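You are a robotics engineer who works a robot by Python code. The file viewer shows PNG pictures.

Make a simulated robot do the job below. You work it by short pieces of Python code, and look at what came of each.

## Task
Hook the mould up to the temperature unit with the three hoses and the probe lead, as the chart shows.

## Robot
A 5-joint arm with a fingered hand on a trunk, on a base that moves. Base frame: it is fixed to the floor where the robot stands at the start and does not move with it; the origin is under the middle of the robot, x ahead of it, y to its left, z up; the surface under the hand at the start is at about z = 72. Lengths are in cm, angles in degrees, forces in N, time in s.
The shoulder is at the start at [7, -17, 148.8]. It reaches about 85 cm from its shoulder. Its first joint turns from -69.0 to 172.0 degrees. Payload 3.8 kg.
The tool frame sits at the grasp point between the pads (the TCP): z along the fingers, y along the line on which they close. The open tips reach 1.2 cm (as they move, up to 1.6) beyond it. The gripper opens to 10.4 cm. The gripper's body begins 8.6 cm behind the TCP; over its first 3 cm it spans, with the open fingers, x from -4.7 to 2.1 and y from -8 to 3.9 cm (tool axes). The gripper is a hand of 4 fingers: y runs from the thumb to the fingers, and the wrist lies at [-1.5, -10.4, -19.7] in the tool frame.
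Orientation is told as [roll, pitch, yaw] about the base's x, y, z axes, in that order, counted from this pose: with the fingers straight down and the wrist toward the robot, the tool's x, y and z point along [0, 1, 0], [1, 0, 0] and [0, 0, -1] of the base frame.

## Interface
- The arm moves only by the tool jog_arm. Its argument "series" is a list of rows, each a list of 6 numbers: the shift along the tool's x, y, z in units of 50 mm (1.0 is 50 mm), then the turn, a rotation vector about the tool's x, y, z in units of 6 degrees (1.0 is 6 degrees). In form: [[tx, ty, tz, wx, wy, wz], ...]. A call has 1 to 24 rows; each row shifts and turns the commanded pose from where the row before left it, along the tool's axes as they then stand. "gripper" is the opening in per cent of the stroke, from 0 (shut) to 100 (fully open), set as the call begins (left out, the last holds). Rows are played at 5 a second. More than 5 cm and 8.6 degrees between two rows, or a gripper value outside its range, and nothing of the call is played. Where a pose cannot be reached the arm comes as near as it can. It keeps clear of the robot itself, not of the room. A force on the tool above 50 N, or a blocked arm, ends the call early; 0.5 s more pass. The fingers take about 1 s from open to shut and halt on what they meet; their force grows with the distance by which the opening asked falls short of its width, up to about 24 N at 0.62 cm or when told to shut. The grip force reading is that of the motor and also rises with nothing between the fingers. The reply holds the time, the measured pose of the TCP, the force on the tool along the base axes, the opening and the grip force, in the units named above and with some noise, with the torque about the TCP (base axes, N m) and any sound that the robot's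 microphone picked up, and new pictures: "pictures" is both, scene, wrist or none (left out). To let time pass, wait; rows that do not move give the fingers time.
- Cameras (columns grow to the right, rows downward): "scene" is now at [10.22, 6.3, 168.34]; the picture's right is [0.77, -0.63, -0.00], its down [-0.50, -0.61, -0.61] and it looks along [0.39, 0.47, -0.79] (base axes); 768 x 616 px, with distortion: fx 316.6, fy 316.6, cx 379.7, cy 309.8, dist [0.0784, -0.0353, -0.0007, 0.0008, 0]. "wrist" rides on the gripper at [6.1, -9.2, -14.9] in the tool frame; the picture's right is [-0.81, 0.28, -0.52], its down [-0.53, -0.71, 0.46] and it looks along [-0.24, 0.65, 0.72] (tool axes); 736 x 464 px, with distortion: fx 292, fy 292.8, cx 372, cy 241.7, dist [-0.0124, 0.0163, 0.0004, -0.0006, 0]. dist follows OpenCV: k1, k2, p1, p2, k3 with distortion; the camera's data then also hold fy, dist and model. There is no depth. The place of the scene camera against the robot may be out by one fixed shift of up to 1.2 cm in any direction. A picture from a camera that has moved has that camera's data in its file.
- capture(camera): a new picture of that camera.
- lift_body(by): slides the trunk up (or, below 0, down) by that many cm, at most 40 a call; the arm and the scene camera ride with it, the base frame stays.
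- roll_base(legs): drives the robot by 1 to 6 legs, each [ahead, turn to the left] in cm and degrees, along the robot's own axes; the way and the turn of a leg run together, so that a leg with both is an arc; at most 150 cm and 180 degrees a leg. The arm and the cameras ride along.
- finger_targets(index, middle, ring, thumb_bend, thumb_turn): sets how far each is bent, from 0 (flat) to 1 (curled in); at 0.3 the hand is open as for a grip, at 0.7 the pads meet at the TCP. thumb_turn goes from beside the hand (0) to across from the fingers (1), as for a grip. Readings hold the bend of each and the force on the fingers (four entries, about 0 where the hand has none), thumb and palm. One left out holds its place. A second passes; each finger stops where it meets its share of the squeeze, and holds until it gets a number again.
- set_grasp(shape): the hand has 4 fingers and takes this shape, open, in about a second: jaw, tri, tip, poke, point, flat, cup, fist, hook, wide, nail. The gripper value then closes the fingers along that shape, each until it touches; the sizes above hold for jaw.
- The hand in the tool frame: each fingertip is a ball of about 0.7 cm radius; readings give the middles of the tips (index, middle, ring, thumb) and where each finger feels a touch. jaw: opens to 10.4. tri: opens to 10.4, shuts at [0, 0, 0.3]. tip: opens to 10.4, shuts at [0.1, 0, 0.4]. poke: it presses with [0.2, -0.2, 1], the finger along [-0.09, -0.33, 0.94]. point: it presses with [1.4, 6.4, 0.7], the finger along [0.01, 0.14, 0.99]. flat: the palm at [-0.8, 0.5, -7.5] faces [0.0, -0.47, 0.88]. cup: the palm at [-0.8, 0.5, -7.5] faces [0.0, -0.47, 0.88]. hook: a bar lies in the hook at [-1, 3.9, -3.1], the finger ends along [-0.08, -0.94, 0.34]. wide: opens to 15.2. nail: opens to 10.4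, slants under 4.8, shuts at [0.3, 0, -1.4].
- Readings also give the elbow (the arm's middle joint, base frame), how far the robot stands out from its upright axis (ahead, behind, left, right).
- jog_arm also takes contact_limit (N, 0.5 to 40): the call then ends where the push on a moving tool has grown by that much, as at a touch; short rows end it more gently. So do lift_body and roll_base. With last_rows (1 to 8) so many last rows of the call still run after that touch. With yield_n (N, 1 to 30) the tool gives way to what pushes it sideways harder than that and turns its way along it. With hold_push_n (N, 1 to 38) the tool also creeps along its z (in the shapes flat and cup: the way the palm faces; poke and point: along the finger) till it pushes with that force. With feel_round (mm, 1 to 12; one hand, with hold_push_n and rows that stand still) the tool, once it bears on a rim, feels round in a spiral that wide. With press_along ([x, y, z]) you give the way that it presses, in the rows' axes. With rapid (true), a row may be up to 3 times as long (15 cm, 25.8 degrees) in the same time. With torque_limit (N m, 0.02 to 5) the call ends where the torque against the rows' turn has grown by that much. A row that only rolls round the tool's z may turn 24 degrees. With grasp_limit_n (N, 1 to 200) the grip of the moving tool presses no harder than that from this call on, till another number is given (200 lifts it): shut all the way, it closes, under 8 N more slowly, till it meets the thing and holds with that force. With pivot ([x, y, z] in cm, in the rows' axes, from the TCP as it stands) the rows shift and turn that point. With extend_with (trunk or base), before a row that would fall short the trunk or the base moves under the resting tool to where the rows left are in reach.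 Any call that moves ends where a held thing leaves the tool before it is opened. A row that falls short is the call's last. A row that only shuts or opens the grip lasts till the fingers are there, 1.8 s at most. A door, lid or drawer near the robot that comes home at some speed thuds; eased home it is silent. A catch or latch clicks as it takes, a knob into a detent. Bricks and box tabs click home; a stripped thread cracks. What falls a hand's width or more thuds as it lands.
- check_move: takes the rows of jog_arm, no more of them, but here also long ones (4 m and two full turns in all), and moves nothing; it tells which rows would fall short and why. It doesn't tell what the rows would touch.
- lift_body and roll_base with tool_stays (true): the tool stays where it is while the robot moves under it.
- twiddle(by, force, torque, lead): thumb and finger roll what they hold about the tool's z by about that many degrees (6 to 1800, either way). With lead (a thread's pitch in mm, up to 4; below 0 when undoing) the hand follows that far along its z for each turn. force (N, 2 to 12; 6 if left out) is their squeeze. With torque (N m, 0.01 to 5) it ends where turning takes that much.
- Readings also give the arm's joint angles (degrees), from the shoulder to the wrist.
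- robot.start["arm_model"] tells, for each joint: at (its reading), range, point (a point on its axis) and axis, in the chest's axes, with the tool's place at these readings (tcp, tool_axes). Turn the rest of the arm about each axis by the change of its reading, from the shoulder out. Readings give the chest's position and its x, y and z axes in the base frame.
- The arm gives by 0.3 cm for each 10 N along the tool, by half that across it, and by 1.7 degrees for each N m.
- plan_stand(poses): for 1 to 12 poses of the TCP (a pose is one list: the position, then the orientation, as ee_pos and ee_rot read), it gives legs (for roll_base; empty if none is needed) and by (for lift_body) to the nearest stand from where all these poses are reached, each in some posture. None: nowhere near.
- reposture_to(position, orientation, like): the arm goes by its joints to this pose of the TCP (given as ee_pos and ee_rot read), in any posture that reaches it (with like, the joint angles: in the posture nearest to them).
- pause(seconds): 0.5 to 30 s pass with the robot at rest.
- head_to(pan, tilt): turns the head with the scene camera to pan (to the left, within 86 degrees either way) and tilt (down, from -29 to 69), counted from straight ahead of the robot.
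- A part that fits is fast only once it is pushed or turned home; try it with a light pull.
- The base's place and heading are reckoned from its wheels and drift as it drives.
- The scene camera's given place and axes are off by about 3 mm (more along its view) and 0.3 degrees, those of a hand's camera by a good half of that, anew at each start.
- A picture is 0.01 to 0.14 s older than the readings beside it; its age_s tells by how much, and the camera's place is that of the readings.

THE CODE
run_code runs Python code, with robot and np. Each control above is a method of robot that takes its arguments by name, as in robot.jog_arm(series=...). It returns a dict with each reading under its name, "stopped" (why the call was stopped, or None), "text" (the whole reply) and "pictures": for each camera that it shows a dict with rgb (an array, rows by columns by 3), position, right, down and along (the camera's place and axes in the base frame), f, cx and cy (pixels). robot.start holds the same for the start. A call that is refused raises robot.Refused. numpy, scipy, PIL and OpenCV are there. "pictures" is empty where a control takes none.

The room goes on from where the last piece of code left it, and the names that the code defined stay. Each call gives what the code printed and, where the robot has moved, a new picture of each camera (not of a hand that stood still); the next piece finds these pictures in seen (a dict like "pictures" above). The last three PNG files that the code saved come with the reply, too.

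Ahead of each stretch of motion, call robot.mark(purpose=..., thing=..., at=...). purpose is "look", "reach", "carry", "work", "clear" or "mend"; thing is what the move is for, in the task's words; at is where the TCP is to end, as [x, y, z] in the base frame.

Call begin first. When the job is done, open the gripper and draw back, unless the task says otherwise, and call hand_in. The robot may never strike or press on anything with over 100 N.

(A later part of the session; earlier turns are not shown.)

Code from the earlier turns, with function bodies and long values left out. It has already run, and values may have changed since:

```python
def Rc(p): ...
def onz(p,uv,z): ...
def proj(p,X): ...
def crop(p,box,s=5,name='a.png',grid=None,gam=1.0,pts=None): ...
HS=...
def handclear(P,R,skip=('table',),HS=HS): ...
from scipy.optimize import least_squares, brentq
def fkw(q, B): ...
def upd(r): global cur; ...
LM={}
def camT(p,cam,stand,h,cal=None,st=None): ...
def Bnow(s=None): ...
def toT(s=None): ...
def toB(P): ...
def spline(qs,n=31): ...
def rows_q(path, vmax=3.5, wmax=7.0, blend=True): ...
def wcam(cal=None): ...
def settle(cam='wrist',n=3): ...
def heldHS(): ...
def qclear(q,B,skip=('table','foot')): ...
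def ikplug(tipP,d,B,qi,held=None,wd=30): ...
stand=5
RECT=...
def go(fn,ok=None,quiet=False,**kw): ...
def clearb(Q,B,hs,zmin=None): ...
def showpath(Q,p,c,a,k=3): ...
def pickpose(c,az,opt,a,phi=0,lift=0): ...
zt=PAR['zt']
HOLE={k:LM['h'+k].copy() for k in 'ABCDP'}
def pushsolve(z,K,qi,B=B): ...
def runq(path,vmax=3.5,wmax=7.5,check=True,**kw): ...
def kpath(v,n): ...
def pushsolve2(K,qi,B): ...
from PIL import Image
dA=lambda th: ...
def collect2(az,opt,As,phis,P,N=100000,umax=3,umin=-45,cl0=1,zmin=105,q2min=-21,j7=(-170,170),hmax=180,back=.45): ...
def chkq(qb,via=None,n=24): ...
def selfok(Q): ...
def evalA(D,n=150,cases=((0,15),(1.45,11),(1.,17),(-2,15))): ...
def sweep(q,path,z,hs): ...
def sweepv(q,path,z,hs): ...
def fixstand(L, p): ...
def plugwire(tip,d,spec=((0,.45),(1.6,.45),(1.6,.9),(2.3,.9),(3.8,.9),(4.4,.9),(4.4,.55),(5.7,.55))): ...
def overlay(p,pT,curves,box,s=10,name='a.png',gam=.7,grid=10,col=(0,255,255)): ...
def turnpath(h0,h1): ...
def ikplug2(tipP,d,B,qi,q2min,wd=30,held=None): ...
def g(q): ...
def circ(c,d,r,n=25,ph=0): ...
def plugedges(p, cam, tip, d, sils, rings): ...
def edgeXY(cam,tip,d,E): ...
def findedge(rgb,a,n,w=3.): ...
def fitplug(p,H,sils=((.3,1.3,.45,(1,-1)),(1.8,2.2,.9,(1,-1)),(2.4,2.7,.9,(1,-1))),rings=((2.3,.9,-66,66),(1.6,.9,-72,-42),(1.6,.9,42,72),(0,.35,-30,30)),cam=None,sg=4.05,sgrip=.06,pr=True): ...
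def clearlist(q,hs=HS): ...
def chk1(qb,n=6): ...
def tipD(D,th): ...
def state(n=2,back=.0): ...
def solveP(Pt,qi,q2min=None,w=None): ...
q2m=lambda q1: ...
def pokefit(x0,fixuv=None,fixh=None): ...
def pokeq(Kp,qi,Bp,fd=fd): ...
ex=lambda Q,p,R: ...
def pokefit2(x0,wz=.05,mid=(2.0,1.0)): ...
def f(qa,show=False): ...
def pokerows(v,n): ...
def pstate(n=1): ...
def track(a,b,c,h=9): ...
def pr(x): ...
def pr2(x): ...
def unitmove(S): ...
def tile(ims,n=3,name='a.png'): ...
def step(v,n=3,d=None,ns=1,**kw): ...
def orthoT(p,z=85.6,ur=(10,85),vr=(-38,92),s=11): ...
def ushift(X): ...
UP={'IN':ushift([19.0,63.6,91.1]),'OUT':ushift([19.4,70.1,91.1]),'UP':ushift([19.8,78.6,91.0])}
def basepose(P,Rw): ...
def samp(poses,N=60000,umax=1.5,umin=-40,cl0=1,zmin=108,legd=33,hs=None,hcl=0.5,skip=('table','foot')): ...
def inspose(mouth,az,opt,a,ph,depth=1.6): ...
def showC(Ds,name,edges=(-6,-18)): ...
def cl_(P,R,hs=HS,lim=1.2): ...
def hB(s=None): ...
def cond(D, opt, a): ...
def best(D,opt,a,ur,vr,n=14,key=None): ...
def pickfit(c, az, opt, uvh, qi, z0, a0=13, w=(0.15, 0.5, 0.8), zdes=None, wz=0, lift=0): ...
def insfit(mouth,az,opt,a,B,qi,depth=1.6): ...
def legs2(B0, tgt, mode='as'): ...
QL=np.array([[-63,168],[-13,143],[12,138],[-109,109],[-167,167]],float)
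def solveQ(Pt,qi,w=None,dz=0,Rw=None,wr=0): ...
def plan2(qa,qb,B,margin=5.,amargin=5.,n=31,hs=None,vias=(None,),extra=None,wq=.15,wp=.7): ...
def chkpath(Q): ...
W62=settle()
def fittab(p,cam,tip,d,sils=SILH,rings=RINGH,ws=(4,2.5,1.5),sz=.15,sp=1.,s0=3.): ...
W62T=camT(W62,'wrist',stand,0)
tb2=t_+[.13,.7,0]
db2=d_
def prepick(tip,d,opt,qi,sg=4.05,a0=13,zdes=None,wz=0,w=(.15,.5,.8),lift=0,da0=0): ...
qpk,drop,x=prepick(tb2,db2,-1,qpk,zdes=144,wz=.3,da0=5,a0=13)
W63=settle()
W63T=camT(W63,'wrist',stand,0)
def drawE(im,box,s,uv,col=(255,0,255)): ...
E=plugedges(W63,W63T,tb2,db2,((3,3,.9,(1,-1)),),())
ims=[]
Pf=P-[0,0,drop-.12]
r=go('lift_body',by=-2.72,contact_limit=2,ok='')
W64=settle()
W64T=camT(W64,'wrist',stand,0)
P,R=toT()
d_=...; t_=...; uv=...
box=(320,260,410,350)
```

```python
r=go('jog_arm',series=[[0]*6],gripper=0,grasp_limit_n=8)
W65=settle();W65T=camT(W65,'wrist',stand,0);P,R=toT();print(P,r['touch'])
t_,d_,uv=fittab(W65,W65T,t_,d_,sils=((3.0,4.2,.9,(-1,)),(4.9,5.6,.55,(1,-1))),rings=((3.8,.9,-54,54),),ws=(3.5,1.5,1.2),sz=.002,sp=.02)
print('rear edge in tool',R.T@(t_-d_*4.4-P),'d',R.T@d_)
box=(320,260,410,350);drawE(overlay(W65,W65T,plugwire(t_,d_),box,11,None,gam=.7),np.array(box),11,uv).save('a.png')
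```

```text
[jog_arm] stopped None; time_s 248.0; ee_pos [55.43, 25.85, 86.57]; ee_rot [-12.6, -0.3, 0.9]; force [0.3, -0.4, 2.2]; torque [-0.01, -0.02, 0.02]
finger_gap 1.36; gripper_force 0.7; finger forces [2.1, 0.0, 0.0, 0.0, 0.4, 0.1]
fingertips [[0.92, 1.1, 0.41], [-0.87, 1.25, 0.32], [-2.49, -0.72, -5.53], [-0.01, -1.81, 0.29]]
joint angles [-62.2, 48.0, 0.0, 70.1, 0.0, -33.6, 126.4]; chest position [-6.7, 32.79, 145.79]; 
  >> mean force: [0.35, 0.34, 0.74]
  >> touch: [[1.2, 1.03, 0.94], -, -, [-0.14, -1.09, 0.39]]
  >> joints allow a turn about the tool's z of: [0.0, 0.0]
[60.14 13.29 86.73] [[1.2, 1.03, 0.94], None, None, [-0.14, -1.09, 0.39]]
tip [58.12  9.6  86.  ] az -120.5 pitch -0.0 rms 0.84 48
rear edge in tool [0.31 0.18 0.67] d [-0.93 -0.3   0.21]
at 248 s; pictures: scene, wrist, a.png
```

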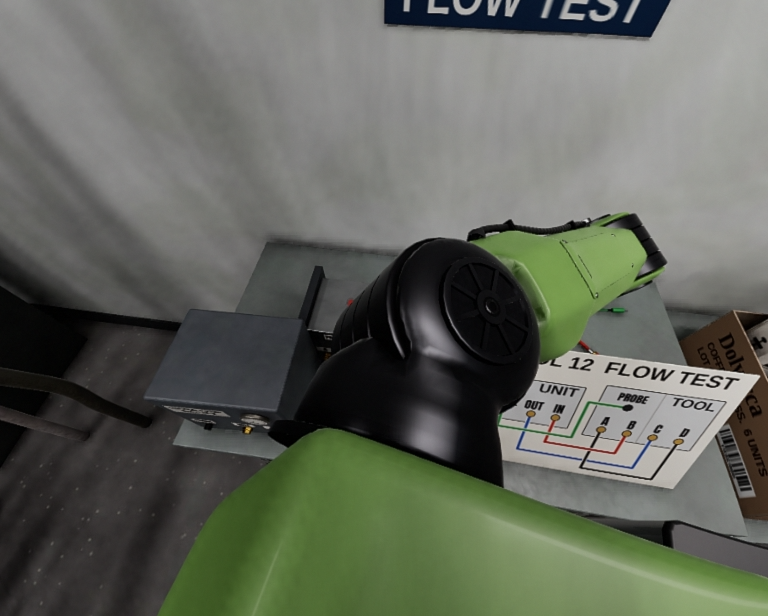

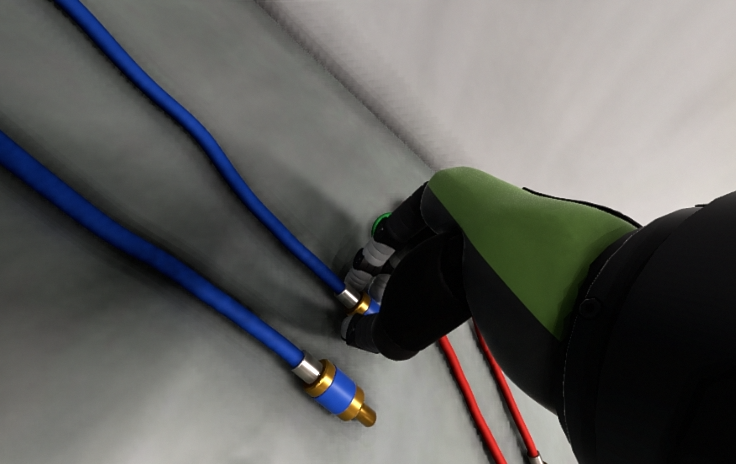

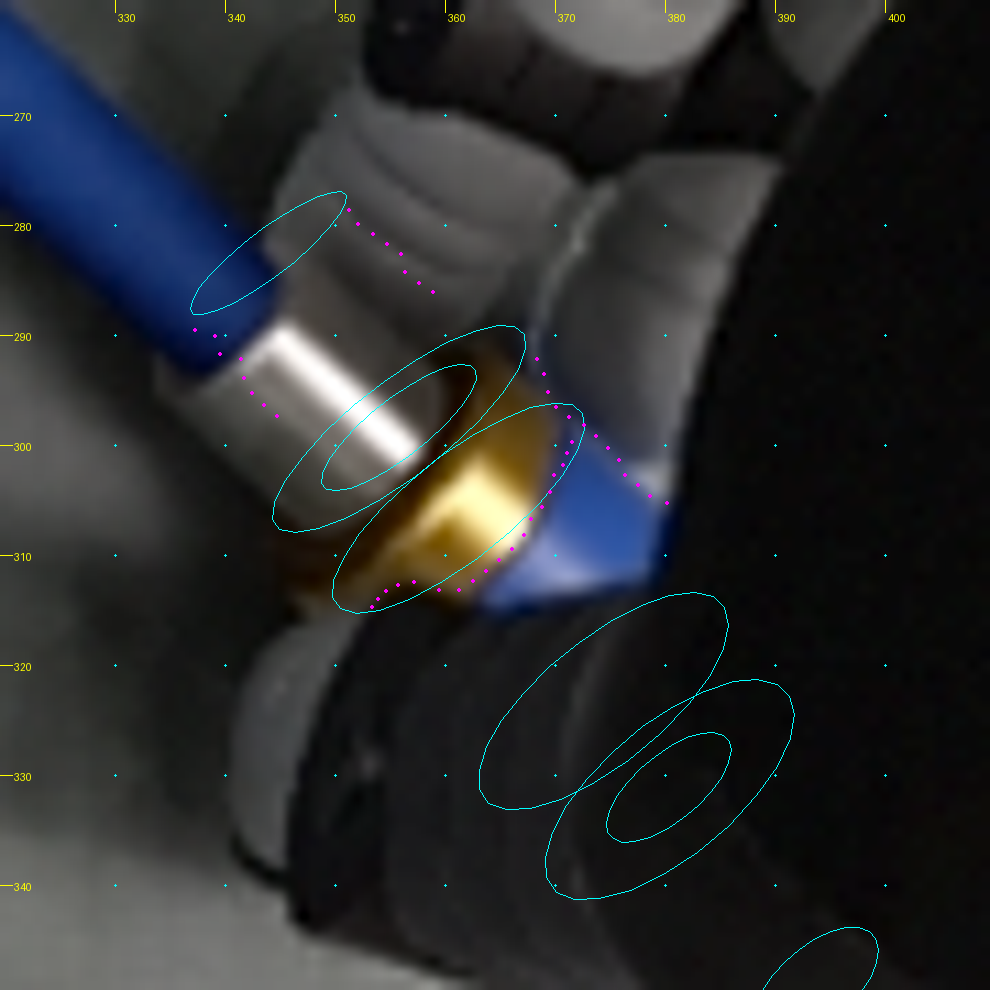

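```python
r=go('pause',seconds=1.0)
W65=settle();W65T=camT(W65,'wrist',stand,0);P,R=toT();print(P,r['touch'])
crop(W65,(300,250,400,350),10,'a.png',10,.7)
```

```text
[pause] stopped None; time_s 249.2; ee_pos [55.4, 25.97, 86.48]; ee_rot [-12.5, -0.3, 0.9]; force [0.2, -0.9, 1.8]; torque [0.02, 0.0, 0.04]
finger_gap 1.12; gripper_force 5.6; finger forces [4.2, 1.8, 0.0, 0.0, 5.2, 0.0]
fingertips [[0.88, 1.01, 0.36], [-0.93, 1.06, 0.38], [-2.52, -0.62, -6.28], [0.05, -1.6, 0.3]]
joint angles [-62.2, 48.0, 0.0, 70.2, 0.0, -33.6, 126.4]; chest position [-6.71, 32.78, 145.79]; 
  >> mean force: [0.28, 0.26, 0.67]
  >> touch: [[0.95, 0.61, 0.54], [-0.82, 0.64, 0.51], -, [-0.1, -0.97, 0.36]]
[60.12 13.32 86.7 ] [[0.95, 0.61, 0.54], [-0.82, 0.64, 0.51], None, [-0.1, -0.97, 0.36]]
at 249 s; pictures: scene, wrist, a.png
```

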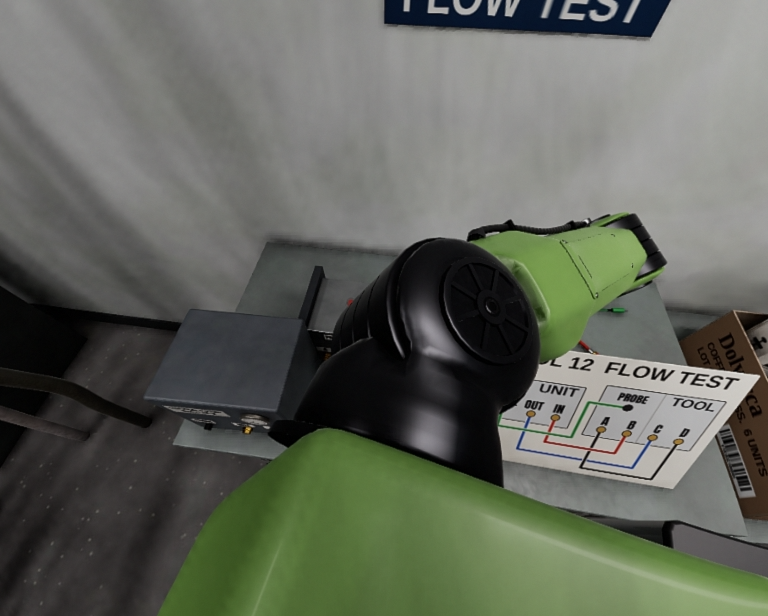

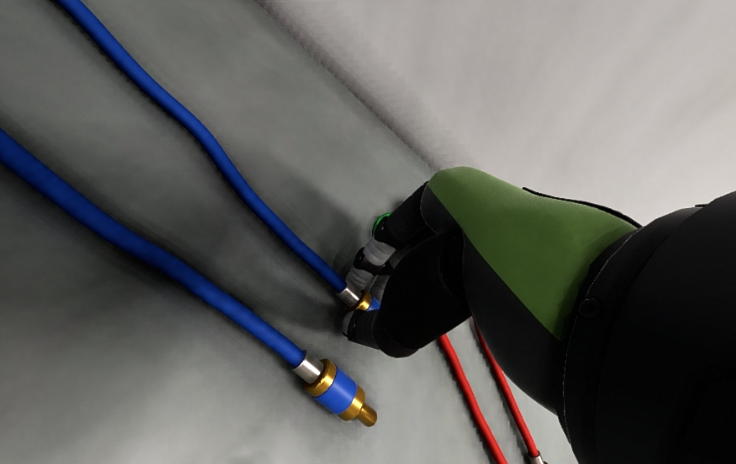

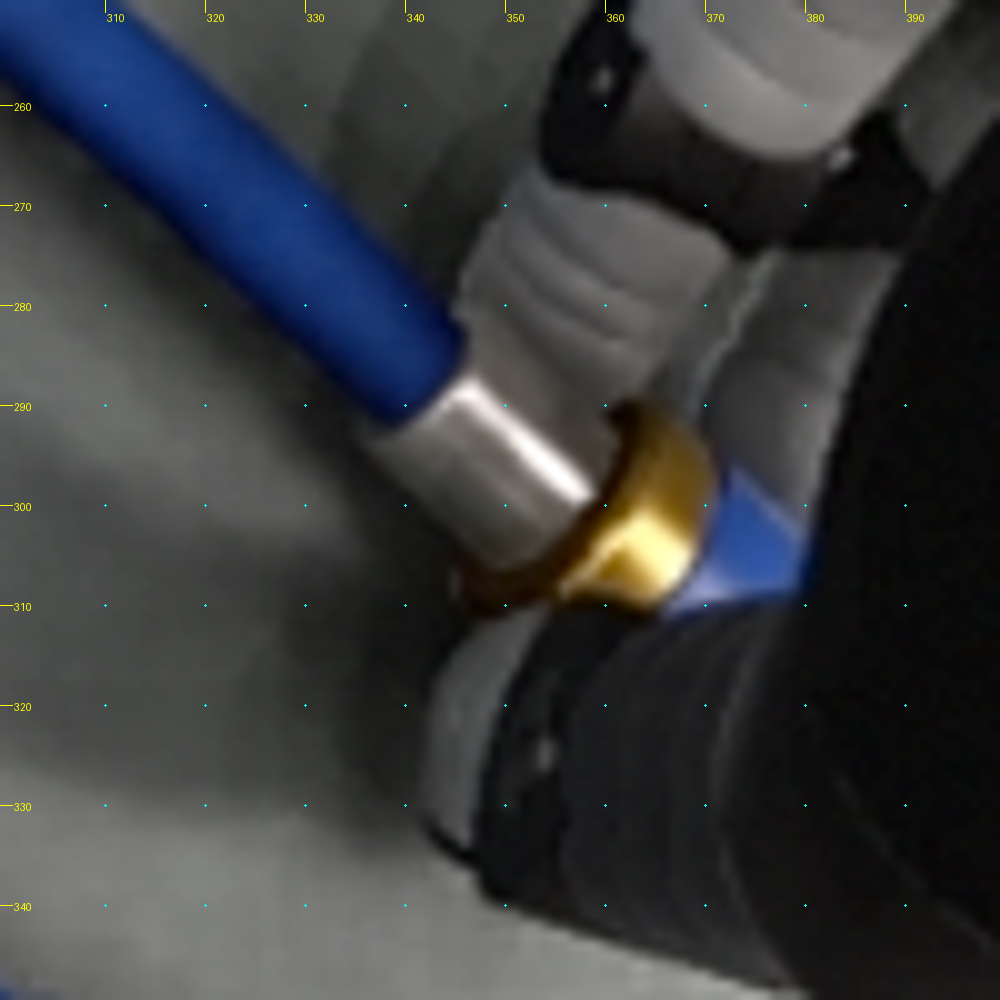

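```python
import time
def pickbest(c,az,opt=-1,das=(0,8,15),As=(13,18),phs=(0,6),N=30000,umax=1.5):
    D=samp([(*pickpose(c,az+da,opt,a,ph),(da,a,ph)) for da in das for a in As for ph in phs],N,umax=umax,hs=HS,cl0=0)
    return D
t0=time.time()
B=Bnow();print(B)
for az in(-125,-110,-95,-80,-65):
    print('az',az)
    for u in(52,55.5,59,63):
        s=''
        for v in(8,15,20,25):
            bs=(-9,)
            for h in(68,80,90):
                x,cl,e=pickfit((u,v),az,-1,(B[0],B[1],h),[-58,46,72,-39,118],145,zdes=143,wz=.2,a0=15)
                hc=handclear(*pickpose((u,v),az+x[6],-1,x[7],x[8]),('table','foot'),HS)
                if e<.05 and x[5]<147.5 and abs(x[6])<18 and abs(x[8])<8 and min(cl,hc)>bs[0]: bs=(min(cl,hc),h,x[6],x[7],x[5])
            s+=' | v%d '%v+('cl %.1f h%d da%.0f a%.0f z%.0f'%bs if len(bs)>1 else '----------------------')
        print('  u',u,s)
print(time.time()-t0)
```

```text
[  1.3   34.73 145.79  79.51]
az -125
  u 52  | v8 ---------------------- | v15 ---------------------- | v20 ---------------------- | v25 ----------------------
  u 55.5  | v8 cl 0.6 h80 da13 a14 z147 | v15 ---------------------- | v20 ---------------------- | v25 ----------------------
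  u 59  | v8 cl 6.9 h68 da2 a16 z146 | v15 ---------------------- | v20 cl -0.3 h80 da0 a15 z142 | v25 ----------------------
  u 63  | v8 cl 10.0 h68 da-3 a16 z136 | v15 cl 5.7 h68 da-0 a14 z146 | v20 cl 0.9 h80 da-1 a16 z138 | v25 cl -2.5 h80 da-1 a15 z145
az -110
  u 52  | v8 cl -2.0 h68 da-2 a15 z146 | v15 cl -1.7 h80 da0 a15 z147 | v20 cl -1.6 h80 da4 a15 z146 | v25 cl -1.8 h80 da5 a15 z147
  u 55.5  | v8 cl 0.7 h80 da0 a15 z147 | v15 cl 0.7 h80 da4 a15 z147 | v20 cl 0.6 h80 da8 a14 z147 | v25 cl -2.5 h90 da10 a14 z147
  u 59  | v8 cl 3.1 h80 da4 a15 z146 | v15 cl 3.1 h80 da8 a14 z146 | v20 cl 2.1 h90 da10 a14 z147 | v25 ----------------------
  u 63  | v8 cl 5.1 h80 da8 a14 z145 | v15 cl 5.6 h80 da13 a14 z145 | v20 cl 2.7 h90 da14 a14 z146 | v25 ----------------------
az -95
  u 52  | v8 cl -1.9 h68 da-15 a16 z146 | v15 cl -1.6 h80 da-13 a16 z147 | v20 cl -1.5 h80 da-9 a16 z146 | v25 cl -2.0 h90 da-6 a16 z147
  u 55.5  | v8 cl 0.8 h80 da-13 a16 z147 | v15 cl 0.8 h80 da-9 a16 z147 | v20 cl 0.8 h80 da-4 a15 z145 | v25 cl -2.4 h80 da1 a15 z144
  u 59  | v8 cl 3.2 h80 da-9 a16 z146 | v15 cl 3.2 h80 da-5 a15 z146 | v20 cl 2.5 h80 da-1 a15 z145 | v25 cl -1.8 h80 da4 a15 z145
  u 63  | v8 cl 5.2 h80 da-5 a15 z145 | v15 cl 5.7 h80 da-0 a15 z145 | v20 cl 3.3 h68 da5 a15 z147 | v25 cl -1.2 h80 da7 a15 z146
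az -80
  u 52  | v8 ---------------------- | v15 ---------------------- | v20 cl -2.0 h68 da-17 a16 z141 | v25 cl -2.0 h68 da-11 a16 z139
  u 55.5  | v8 ---------------------- | v15 cl 0.6 h68 da-18 a16 z143 | v20 cl 0.9 h80 da-17 a17 z146 | v25 cl -1.2 h68 da-6 a15 z139
  u 59  | v8 ---------------------- | v15 cl 3.3 h80 da-18 a16 z146 | v20 cl 3.3 h68 da-8 a16 z141 | v25 cl -0.6 h68 da-4 a15 z141
  u 63  | v8 cl 5.3 h80 da-18 a16 z145 | v15 cl 5.8 h80 da-13 a16 z145 | v20 cl 4.3 h68 da-4 a15 z143 | v25 cl 0.2 h68 da1 a15 z143
az -65
  u 52  | v8 ---------------------- | v15 ---------------------- | v20 ---------------------- | v25 ----------------------
  u 55.5  | v8 ---------------------- | v15 ---------------------- | v20 ---------------------- | v25 ----------------------
  u 59  | v8 ---------------------- | v15 ---------------------- | v20 ---------------------- | v25 cl -0.3 h68 da-15 a16 z140
  u 63  | v8 cl -0.5 h90 da-8 a15 z135 | v15 ---------------------- | v20 cl 4.6 h68 da-16 a16 z143 | v25 cl 0.8 h68 da-10 a15 z142
23.916816473007202
at 249 s; pictures: none, as the robot has not moved
```

```python
t_=onz(W62T,(300.5,447),86.0);f_=onz(W62T,(241,400),86.0);db1=(t_-f_)/np.linalg.norm(t_-f_);tb1=t_;c_b1=tb1-db1*4.05;az_b1=np.degrees(np.arctan2(db1[1],db1[0]));print(c_b1,az_b1)
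for nm_,c_,az_ in(('in place',c_b1,az_b1),('dragged',c_b1+[2.5,3,0],az_b1-10)):
  D=samp([(*pickpose(c_,az_+da,-1,a,ph),(da,a,ph)) for da in(-8,0,8,16) for a in(13,18) for ph in(-10,-5,0,6)],120000,umax=4.5,hs=HS,cl0=0)
  print(nm_,len(D))
  for um in(1.5,3,4.5):
    E=D[D[:,0]<um]
    for i in np.argsort(-np.minimum(E[:,9],E[:,10]))[:5]: print('  ',um,E[i,:4].round(1),E[i,4:9].round(0),E[i,9:].round(1))
```

```text
[55.53 14.87 86.  ] -111.95318706124483
in place 4252
   1.5 [  0.6  57.3 142.4  87.2] [-62.  32.  34. -12. 135.] [ 3.7  3.9 -8.  18.   6. ]
   1.5 [  1.3  52.9 147.3  90.1] [-50.  28.  22. -12. 130.] [ 3.7  3.9 -8.  18.   6. ]
   1.5 [  0.6  57.6 143.   86.1] [-60.  32.  31. -11. 133.] [ 3.7  3.9 -8.  18.   6. ]
   1.5 [  0.3  56.  147.4  79.3] [-45.  35.  22. -12. 121.] [ 3.7  3.9 -8.  18.   6. ]
   1.5 [  0.8  56.3 144.2  87.5] [-57.  31.  28. -11. 132.] [ 3.7  3.9 -8.  18.   6. ]
   3 [  0.6  57.3 142.4  87.2] [-62.  32.  34. -12. 135.] [ 3.7  3.9 -8.  18.   6. ]
   3 [  1.3  52.9 147.3  90.1] [-50.  28.  22. -12. 130.] [ 3.7  3.9 -8.  18.   6. ]
   3 [  2.8  50.8 144.9 103.6] [-59.  19.  27. -12. 141.] [ 3.7  3.9 -8.  18.   6. ]
   3 [  0.6  57.6 143.   86.1] [-60.  32.  31. -11. 133.] [ 3.7  3.9 -8.  18.   6. ]
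   3 [  0.3  56.  147.4  79.3] [-45.  35.  22. -12. 121.] [ 3.7  3.9 -8.  18.   6. ]
   4.5 [  0.6  57.3 142.4  87.2] [-62.  32.  34. -12. 135.] [ 3.7  3.9 -8.  18.   6. ]
   4.5 [  1.3  52.9 147.3  90.1] [-50.  28.  22. -12. 130.] [ 3.7  3.9 -8.  18.   6. ]
   4.5 [  4.4  48.6 144.3 113.2] [-62.  13.  29. -12. 147.] [ 3.7  3.9 -8.  18.   6. ]
   4.5 [  2.8  50.8 144.9 103.6] [-59.  19.  27. -12. 141.] [ 3.7  3.9 -8.  18.   6. ]
   4.5 [  0.6  57.6 143.   86.1] [-60.  32.  31. -11. 133.] [ 3.7  3.9 -8.  18.   6. ]
dragged 11493
   1.5 [  1.2  52.2 146.1  90.4] [-54.  32.  21.   8. 123.] [ 4.4  4.1 16.  13.  -5. ]
   1.5 [  1.3  56.2 144.7  80.4] [-58.  39.  32.   3. 121.] [ 4.3  4.1 16.  13.  -5. ]
   1.5 [  1.2  50.1 146.7  93.7] [-54.  30.  21.   7. 125.] [ 4.3  4.1 16.  13.  -5. ]
   1.5 [  1.5  56.8 144.5  77.7] [-60.  41.  37.   1. 120.] [ 4.2  4.1 16.  13.  -5. ]
   1.5 [  0.2  55.9 143.1  83.9] [-61.  38.  30.   6. 124.] [ 4.3  4.1 16.  13.  -5. ]
   3 [  0.6  55.6 143.8  83.2] [-60.  38.  31.   4. 123.] [ 4.2  4.1 16.  13.  -5. ]
   3 [  1.1  53.7 145.5  86.1] [-57.  35.  28.   5. 123.] [ 4.3  4.1 16.  13.  -5. ]
   3 [  1.3  56.2 144.7  80.4] [-58.  39.  32.   3. 121.] [ 4.3  4.1 16.  13.  -5. ]
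   3 [  1.2  52.2 146.1  90.4] [-54.  32.  21.   8. 123.] [ 4.4  4.1 16.  13.  -5. ]
   3 [  0.7  58.9 142.2  79.7] [-60.  40.  28.   9. 122.] [ 4.4  4.1 16.  13.  -5. ]
   4.5 [  1.4  51.2 147.   88.6] [-56.  33.  29.   2. 123.] [ 4.2  4.1 16.  13.  -5. ]
   4.5 [  0.6  54.4 144.3  83. ] [-61.  38.  36.   1. 124.] [ 4.1  4.1 16.  13.  -5. ]
   4.5 [  1.8  52.1 147.5  85.4] [-55.  35.  30.   1. 121.] [ 4.2  4.1 16.  13.  -5. ]
   4.5 [  0.7  58.9 142.2  79.7] [-60.  40.  28.   9. 122.] [ 4.4  4.1 16.  13.  -5. ]
   4.5 [ -0.3  50.3 143.7  96.6] [-61.  30.  25.   7. 130.] [ 4.1  4.1 16.  13.  -5. ]
at 249 s; pictures: none, as the robot has not moved
```

```python
P,R=toT();dB=np.array([-np.cos(np.radians(12.9)),-.06,np.sin(np.radians(12.9))]);dB/=np.linalg.norm(dB)
HELD=dict(d=dB,tip=np.array([.3,-.1,.5])+dB*4.38,opt=-1);print(HELD)
B=Bnow();B[2]=148.6
def simview(q,B,name=None,base=None):
    from PIL import ImageDraw
    p,R=fkw(q,B)[:2];wc=wcam();cam=dict(wc);Rw=R@Rc(wc);cam.update(position=p+R@wc['position'],right=Rw[:,0],down=Rw[:,1],along=Rw[:,2])
    im=Image.fromarray((base or W65)['rgb']);d=ImageDraw.Draw(im)
    def pl(X,col):
        X=np.array(X)
        if ((X-cam['position'])@cam['along']).min()>1: d.line([tuple(x) for x in proj(cam,X)],fill=col)
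    for k,(nm,sg) in RECT.items(): pl([LM[n] for n in list(nm)+[nm[0]]],(255,255,0))
    for k,h in list(HOLE.items())+list(UP.items()): pl(circ(h,np.array([1.,0,0]),.9),(255,0,255));pl(circ(h+[1.15,0,0],np.array([1.,0,0]),.9),(255,0,255))
    for c in plugwire(p+R@HELD['tip'],R@HELD['d']): pl(c,(0,255,255))
    return im
ims=[]
for z in(148.6,145):
  B[2]=z
  for dep in(-5,-1.5):
    q,e,ph=ikplug(HOLE['C']+[dep,0,0],dA(0),B,[-54,39,115,-35,26]);print(z,dep,q.round(0),e,'phi %.0f'%ph,qclear(q,B));ims.append(simview(q,B))
  q,e,ph=ikplug(HOLE['C']+[1.6,0,0],dA(0),B,[-54,39,115,-35,26]);print(z,1.6,q.round(0),e,'phi %.0f'%ph,cl_(*fkw(q,B)[:2]),qclear(q,B))
tile(ims,2)
```

```text
{'d': array([-0.97, -0.06,  0.22]), 'tip': array([-3.96, -0.36,  1.48]), 'opt': -1}
148.6 -5 [-51.  21. 114. -32.   2.] 3.575935877849759e-14 phi -6 (2.1, 7.4)
148.6 -1.5 [-52.  29. 112. -26.   9.] 1.9077733237128767e-14 phi -4 (1.9, 4.8)
148.6 1.6 [-52.  35. 109. -22.  15.] 2.5768456377127742e-14 phi -3 {'mould': (1.1, [-2.6, -0.2, -3.2])} (-0.5, 3.5)
145 -5 [-54.  25. 123. -40.   5.] 3.329905219234054e-14 phi -8 (2.2, 6.1)
145 -1.5 [-55.  34. 120. -35.  14.] 4.6740727316992736e-14 phi -7 (2.1, 3.9)
145 1.6 [-55.  41. 118. -32.  22.] 5.219330190893828e-12 phi -7 {'mould': (1.1, [-2.6, -0.2, -3.2])} (-0.5, 3.7)
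at 249 s; pictures: a.png
```

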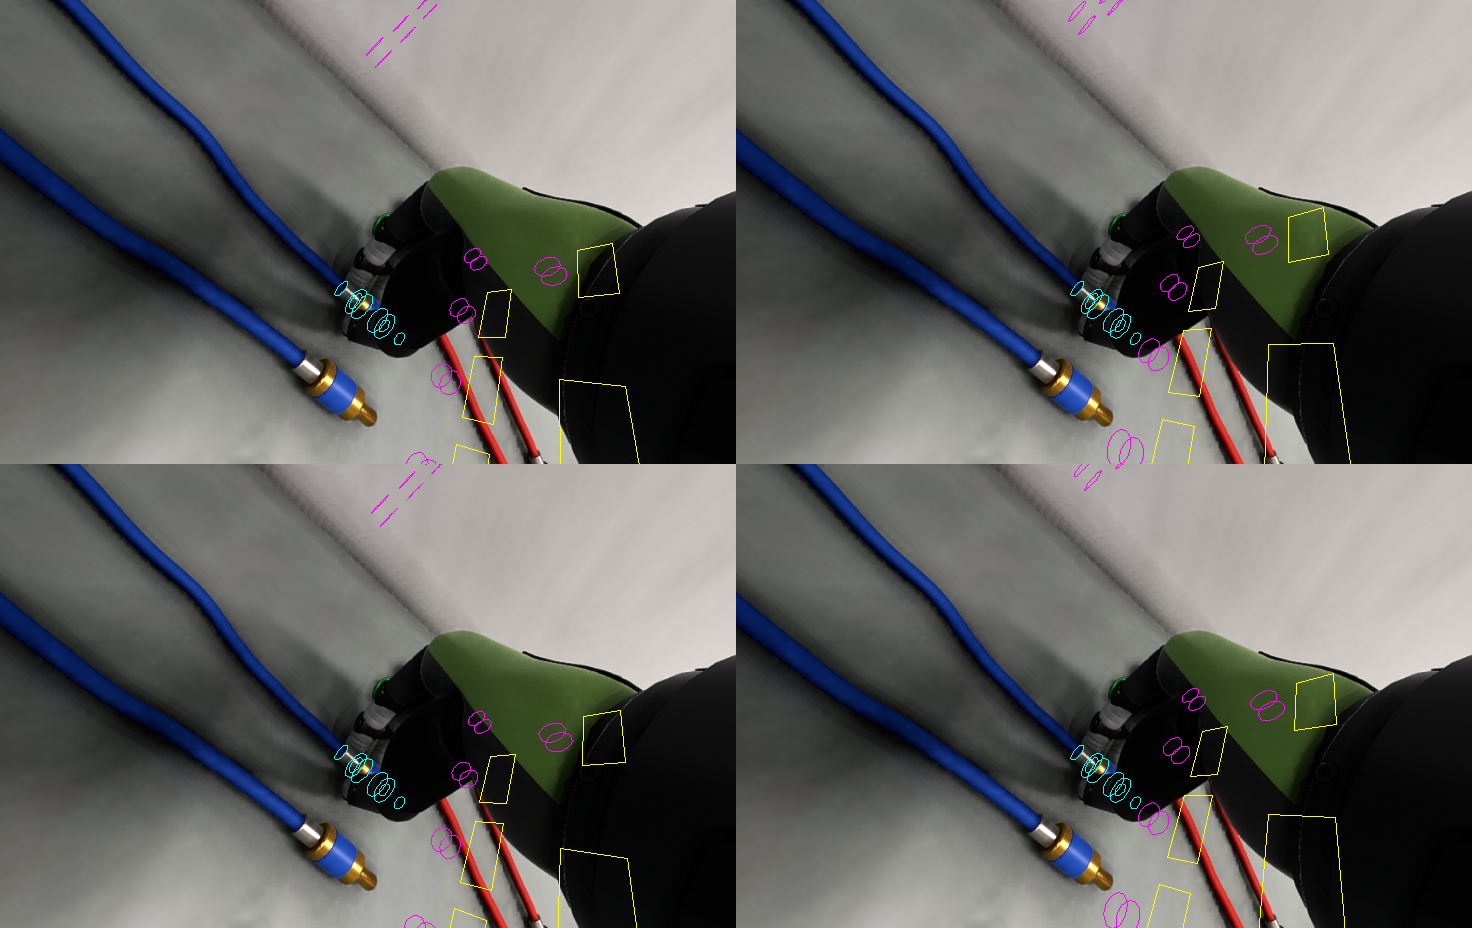

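```python
Bc=Bnow();Bc[2]=148.3;qC,e,ph=ikplug(HOLE['C']+[1.6,0,0],dA(0),Bc,[-52,35,109,-22,15])
robot.mark(purpose='carry',thing='blue hose, plug to port C',at=toB(fkw(qC,Bc)[0]).round(1).tolist())
r=go('lift_body',by=2.6)
W66=settle();print(r['touch'],Bnow())
tile([crop(W65,(320,265,390,335),12,None,10,.7),crop(W66,(320,265,390,335),12,None,10,.7)],2)
B=Bnow();qpre,e,ph=ikplug(HOLE['C']+[-4,0,.0],dA(0),B,qC);print(qpre,ph)
def lane(Q,p,R):
    u=p[:,0];w=np.clip((u-33)/5,0,1)*np.clip((59-u)/4,0,1)
    k=int(len(Q)*.36);return np.r_[3*w*np.clip(p[:,1]-30,0,None),2*w*np.clip(25-p[:,1],0,None),1.0*(p[k]-[58,26,117])]
Q,p,c,a=plan2(cur.q,qpre,B,margin=4,amargin=4.5,vias=(None,[-55,75,115,-90,90],[-45,70,125,-70,70],[-55,60,125,-100,60]),extra=lane);showpath(Q,p,c,a,2)
print([np.round([np.degrees(np.arctan2(d[1],d[0])),np.degrees(np.arcsin(d[2]))]).tolist() for d in [fkw(q,B)[1]@HELD['d'] for q in Q[::2]]],chkpath(Q))
```

```text
[lift_body] stopped None; time_s 250.2; ee_pos [55.52, 25.92, 88.96]; ee_rot [-12.5, -0.3, 0.9]; force [0.5, 0.9, -0.6]; torque [-0.02, -0.03, -0.01]
finger_gap 1.11; gripper_force 5.5; finger forces [2.9, 1.8, 0.0, 0.1, 4.6, 0.1]
fingertips [[0.88, 1.01, 0.36], [-0.93, 1.06, 0.38], [-2.51, -0.5, -6.46], [0.05, -1.6, 0.3]]
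joint angles [-62.7, 48.3, 0.0, 70.6, 0.0, -33.8, 126.9]; chest position [-6.68, 32.68, 148.32]; 
  >> touch: [[0.79, 0.6, 0.41], [-0.8, 0.67, 0.55], -, [-0.09, -0.99, 0.43]]
[[0.79, 0.6, 0.41], [-0.8, 0.67, 0.55], None, [-0.09, -0.99, 0.43]] [  1.3   34.63 148.32  79.51]
[-51.44  23.76 114.34 -30.58   4.17] -5.336208809339511
    [-63.  48.  71. -34. 127.] [60.2 13.2 89.2] hand 2.5 arm 4.9
    [-63.  53.  82. -52.  99.] [60.9 16.  92.3] hand 5.2 arm 5.2
    [-63.  57.  91. -69.  69.] [61.4 18.3 97.2] hand 4.0 arm 4.4
    [-63.  60. 100. -84.  38.] [ 61.6  20.3 103.1] hand 4.0 arm 4.6
    [-63.  62. 106. -96.   7.] [ 61.3  22.3 108.6] hand 4.0 arm 6.1
    [ -63.   63.  112. -104.  -21.] [ 60.3  24.  111.9] hand 4.5 arm 7.2
    [ -63.   60.  117. -109.  -44.] [ 58.1  24.8 112.4] hand 5.0 arm 7.9
    [ -63.   54.  122. -108.  -58.] [ 54.2  24.7 110.3] hand 4.9 arm 8.8
    [ -63.   46.  127. -104.  -62.] [ 48.5  24.8 106.6] hand 3.7 arm 8.5
    [-62.  37. 132. -96. -57.] [ 41.3  26.4 102.9] hand 4.3 arm 9.3
    [-61.  28. 136. -85. -45.] [ 34.3  30.2 100.2] hand 3.9 arm 11.1
    [-60.  21. 138. -73. -30.] [29.1 35.3 98.7] hand 6.8 arm 12.9
    [-59.  17. 137. -62. -16.] [26.3 40.3 97.7] hand 6.1 arm 13.4
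    [-56.  16. 132. -51.  -6.] [26.  43.8 95.9] hand 5.2 arm 12.4
    [-54.  19. 124. -40.   0.] [27.8 45.5 93.2] hand 3.9 arm 9.9
    [-51.  24. 114. -31.   4.] [31.6 45.9 90. ] hand 2.0 arm 6.5
[[-106.0, -0.0], [-84.0, 22.0], [-54.0, 44.0], [-6.0, 52.0], [31.0, 36.0], [45.0, 11.0], [51.0, -11.0], [56.0, -24.0], [60.0, -25.0], [58.0, -16.0], [45.0, -4.0], [27.0, 2.0], [11.0, 2.0], [2.0, -0.0], [-1.0, -1.0], [0.0, 0.0]] every row is in reach
at 250 s; pictures: scene, wrist, a.png
```

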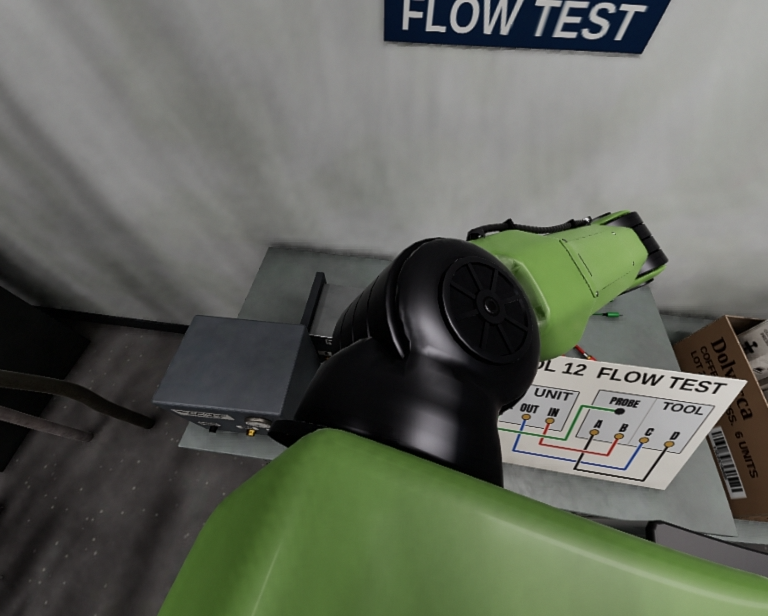

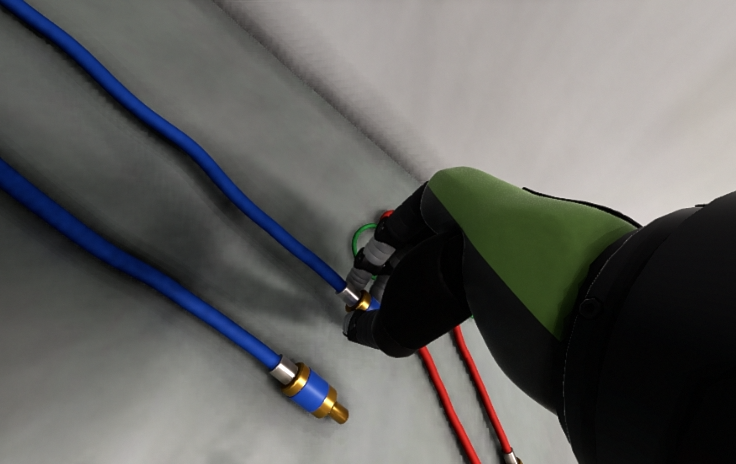

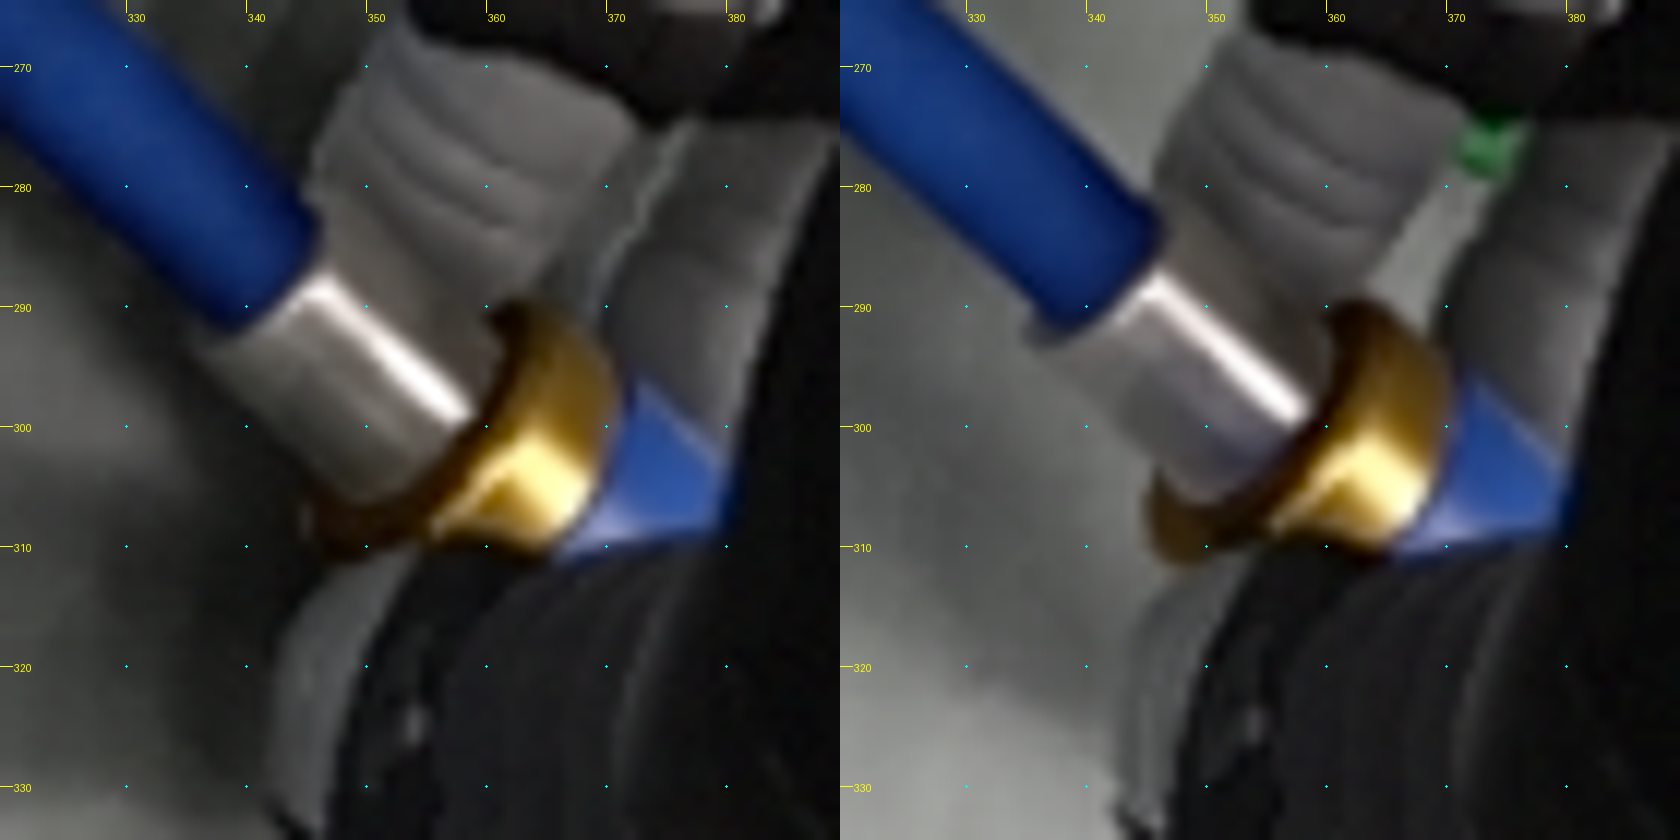

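```python
def lane(Q,p,R):
    d=R@HELD['d'];rear=p-2.5*d;u=rear[:,0];w=np.clip((u-34)/5,0,1)*np.clip((60-u)/4,0,1)
    k=int(len(Q)*.4);az=np.degrees(np.arctan2(d[:,1],d[:,0]))
    return np.r_[2*w*np.clip(rear[:,1]-32.5,0,None),2*w*np.clip(25-rear[:,1],0,None),.5*(p[k,2]-115),1.5*np.clip(29.5-p[:,0],0,None),.25*np.clip(az-10,0,None),.3*np.clip(-5-Q[:,4],0,None)]
qpre,e,ph=ikplug(HOLE['C']+[-3.5,0,.0],dA(0),B,qC)
Q,p,c,a=plan2(cur.q,qpre,B,margin=3.5,amargin=4.,vias=(None,[-55,75,115,-90,90],[-45,70,125,-70,70],[-55,60,125,-100,60],[-35,65,115,-80,60]),extra=lane,wq=.25);showpath(Q,p,c,a,2)
print([np.round([np.degrees(np.arctan2(d[1],d[0])),np.degrees(np.arcsin(d[2]))]).tolist() for d in [fkw(q,B)[1]@HELD['d'] for q in Q[::2]]],chkpath(Q))
```

```text
[-63.  48.  71. -34. 127.] [60.2 13.2 89.2] hand 2.5 arm 4.9
    [-63.  51.  79. -51. 149.] [62.5 16.6 92. ] hand 4.9 arm 5.2
    [-63.  53.  88. -67. 164.] [62.9 19.3 95.2] hand 3.3 arm 4.6
    [-63.  54.  97. -83. 167.] [60.6 21.3 98. ] hand 3.5 arm 4.0
    [-63.  52. 107. -96. 157.] [55.8 22.4 99.9] hand 3.8 arm 4.5
    [ -63.   49.  117. -105.  136.] [ 49.5  22.9 101.1] hand 3.7 arm 6.1
    [ -63.   45.  126. -109.  110.] [ 43.1  23.6 102.1] hand 4.7 arm 8.0
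    [ -63.   41.  133. -107.   85.] [ 38.   25.  102.5] hand 3.0 arm 9.8
    [-63.  38. 137. -99.  64.] [ 34.5  27.8 101.8] hand 3.0 arm 10.9
    [-62.  35. 138. -86.  51.] [ 32.2  31.9 100.1] hand 3.9 arm 11.1
    [-62.  34. 136. -71.  45.] [30.7 36.6 98.3] hand 5.8 arm 10.6
    [-60.  33. 133. -56.  41.] [29.8 40.8 96.9] hand 4.7 arm 9.6
    [-59.  32. 128. -44.  38.] [29.6 43.7 95.5] hand 3.6 arm 8.3
    [-57.  30. 123. -36.  31.] [30.2 45.3 94. ] hand 3.7 arm 7.2
    [-54.  28. 118. -32.  19.] [31.1 45.8 92.1] hand 3.0 arm 6.4
    [-52.  25. 114. -30.   5.] [32.1 45.9 90. ] hand 2.0 arm 6.1
[[-106.0, -0.0], [-122.0, -12.0], [-130.0, -22.0], [-131.0, -23.0], [-128.0, -14.0], [-121.0, 5.0], [-106.0, 24.0], [-80.0, 31.0], [-56.0, 24.0], [-42.0, 12.0], [-34.0, 1.0], [-29.0, -7.0], [-23.0, -12.0], [-17.0, -12.0], [-9.0, -7.0], [0.0, -0.0]] every row is in reach
at 250 s; pictures: scene, wrist
```

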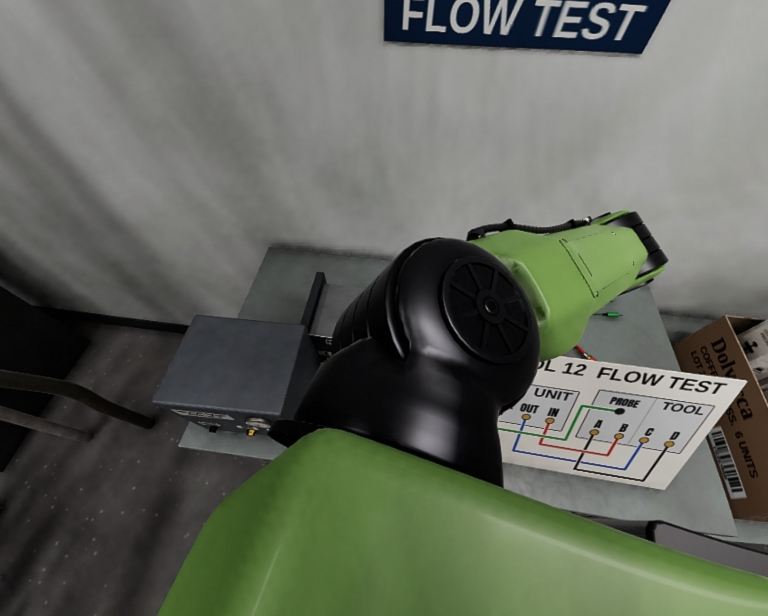

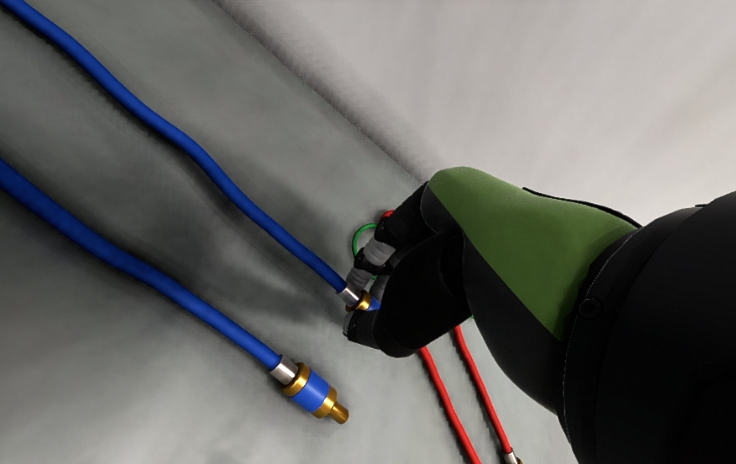

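```python
def planw(qa,qb,B,wps,margin=4.,amargin=4.5,wt=.6,wq=(.2,.2,.2,.2,.3),hs=None,n=33,extra=None,starts=4,seed=0):
    # B-spline like path (5 sine harmonics) that follows a Cartesian guide curve loosely
    hs=heldHS() if hs is None else hs;ts=np.linspace(0,1,n);qa=np.array(qa,float);qb=np.array(qb,float);K=5
    bas=np.stack([np.sin(k*np.pi*ts)/k for k in range(1,K+1)],1);lin=qa+(qb-qa)*ts[:,None];wq=np.array(wq)
    p0,_,c0,a0=clearb(np.array([qa,qb]),B,hs);lo=np.minimum(QL[:,0],np.minimum(qa,qb));hi=np.maximum(QL[:,1],np.maximum(qa,qb))
    G=spline([p0[0]]+list(wps)+[p0[1]],n);d=np.r_[0,np.cumsum(np.linalg.norm(np.diff(G,axis=0),axis=1))]
    need=np.minimum(margin,np.minimum(c0[0]+.4*d,c0[1]+.4*(d[-1]-d)));na=np.minimum(amargin,np.minimum(a0[0]+.2*d,a0[1]+.2*(d[-1]-d)))
    def f(x,wc):
        Q=lin+bas@(x.reshape(K,5)*10);p,R,c,a=clearb(Q,B,hs)
        e=[(np.diff(Q,axis=0)*wq).ravel(),(np.diff(Q,2,axis=0)*.5).ravel(),wt*(p-G).ravel(),wc*np.clip(need-c,0,None),wc*np.clip(na-a,0,None),(1+wc)*np.clip(lo-Q,0,None).ravel(),(1+wc)*np.clip(Q-hi,0,None).ravel()]
        if extra: e.append(np.ravel(extra(Q,p,R)))
        return np.concatenate(e)
    bs=None;rng=np.random.default_rng(seed)
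    for i in range(starts):
        x=np.zeros(5*K)+1e-3
        if i: x[:5]=rng.normal(0,2.5,5)
        for wc in(0,1.5,5): s=least_squares(f,x,args=(wc,),max_nfev=40);x=s.x
        if bs is None or s.cost<bs[0]: bs=(s.cost,x)
    Q=lin+bas@(bs[1].reshape(K,5)*10);p,R,c,a=clearb(Q,B,hs);return Q,p,c,a
def showaz(Q,B,k=2): print([np.round([np.degrees(np.arctan2(d[1],d[0])),np.degrees(np.arcsin(d[2]))]).astype(int).tolist() for d in [fkw(q,B)[1]@HELD['d'] for q in Q[::k]]])
Q,p,c,a=planw(cur.q,qpre,B,[(61,19,102),(55,28,112),(44,30,112),(34,33,107),(30.5,41,98)]);showpath(Q,p,c,a,2);showaz(Q,B);print(chkpath(Q))
```

```text
[-63.  48.  71. -34. 127.] [60.2 13.2 89.2] hand 2.5 arm 4.9
    [-63.  52.  80. -52. 104.] [60.8 14.4 92.2] hand 5.6 arm 4.9
    [-63.  55.  89. -70.  82.] [61.3 15.6 97. ] hand 4.8 arm 5.1
    [-63.  59.  96. -86.  61.] [ 61.5  17.6 102.5] hand 4.1 arm 4.2
    [-63.  62. 104. -98.  43.] [ 61.   20.6 107.4] hand 4.0 arm 5.6
    [ -63.   65.  113. -106.   26.] [ 59.4  24.2 110.7] hand 4.0 arm 7.8
    [ -63.   65.  122. -109.   11.] [ 56.6  27.4 112. ] hand 3.7 arm 10.6
    [ -63.   63.  130. -109.   -2.] [ 53.   29.1 111.9] hand 4.0 arm 13.4
    [ -63.   58.  136. -109.  -13.] [ 49.   28.8 111. ] hand 3.9 arm 13.3
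    [ -62.   50.  138. -109.  -20.] [ 44.9  27.3 109.5] hand 3.6 arm 12.1
    [ -60.   41.  138. -108.  -24.] [ 40.7  26.2 107.4] hand 3.6 arm 11.1
    [ -58.   33.  138. -105.  -23.] [ 36.7  27.4 104.6] hand 4.2 arm 10.8
    [-55.  27. 138. -97. -19.] [ 33.5  31.7 101.6] hand 4.0 arm 10.5
    [-52.  25. 137. -84. -12.] [31.7 37.9 99.2] hand 4.9 arm 9.8
    [-51.  24. 133. -67.  -6.] [31.1 43.5 96.9] hand 5.6 arm 9.5
    [-51.  24. 125. -49.   0.] [31.3 46.3 93.8] hand 4.6 arm 8.4
    [-52.  25. 114. -30.   5.] [32.1 45.9 90. ] hand 2.0 arm 6.1
[[-106, 0], [-90, 21], [-73, 42], [-48, 58], [-8, 62], [19, 52], [31, 38], [37, 26], [39, 15], [37, 8], [32, 4], [25, 4], [18, 5], [11, 7], [6, 6], [2, 3], [0, 0]]
every row is in reach
at 250 s; pictures: scene, wrist
```

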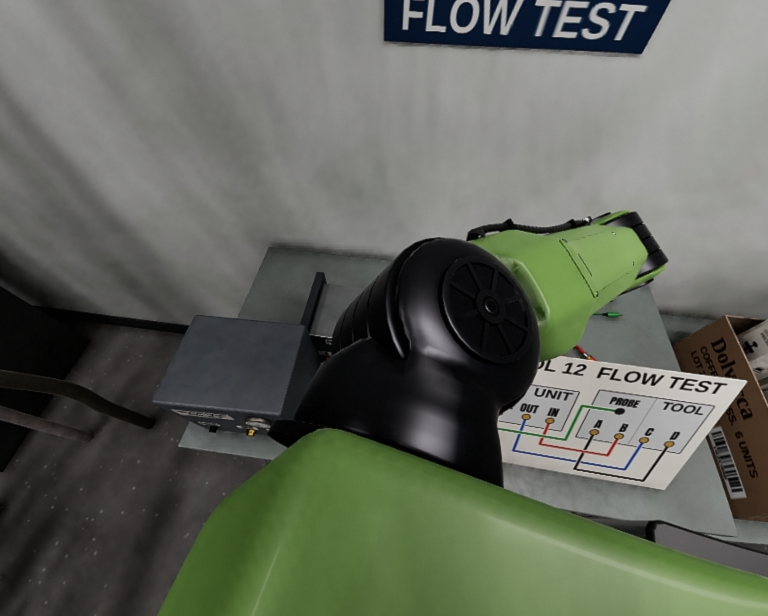

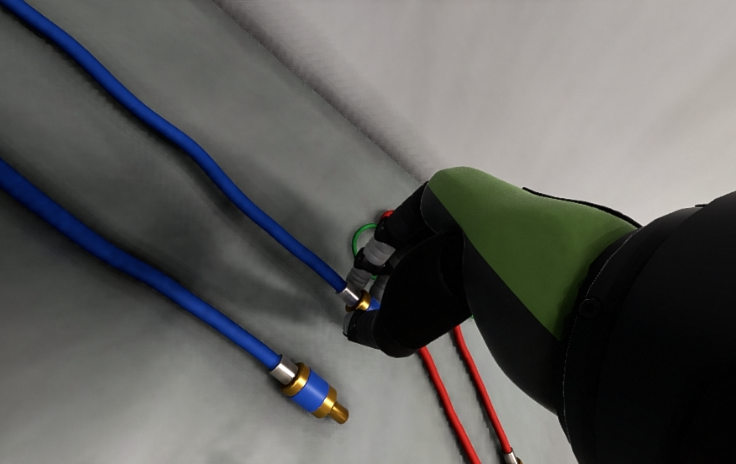

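```python
rows,qq=rows_q(Q,3.6,8.0);print(len(rows))
r=go('jog_arm',series=[[0]*6]*4,gripper=0,grasp_limit_n=14)
W67=settle()
tile([crop(W66,(320,265,390,335),12,None,10,.7),crop(W67,(320,265,390,335),12,None,10,.7)],2)
```

```text
33
[jog_arm] stopped None; time_s 251.1; ee_pos [55.5, 25.91, 89.01]; ee_rot [-12.5, -0.3, 0.9]; force [0.9, 0.3, 0.7]; torque [0.01, -0.01, -0.05]
finger_gap 0.96; gripper_force 9.8; finger forces [4.6, 4.7, 0.0, 0.0, 8.6, 0.0]
fingertips [[0.88, 1.01, 0.36], [-0.81, 1.11, 0.44], [-2.49, -0.39, -6.52], [-0.02, -1.49, 0.28]]
joint angles [-62.8, 48.3, 0.0, 70.7, 0.0, -33.8, 126.9]; chest position [-6.97, 32.72, 148.06]; 
  >> mean force: [0.2, -0.03, -0.41]
  >> touch: [[0.79, 0.63, 0.41], [-0.69, 0.61, 0.48], -, [-0.16, -1.02, 0.36]]
  >> joints allow a turn about the tool's z of: [0.0, 0.0]
at 251 s; pictures: scene, wrist, a.png
```

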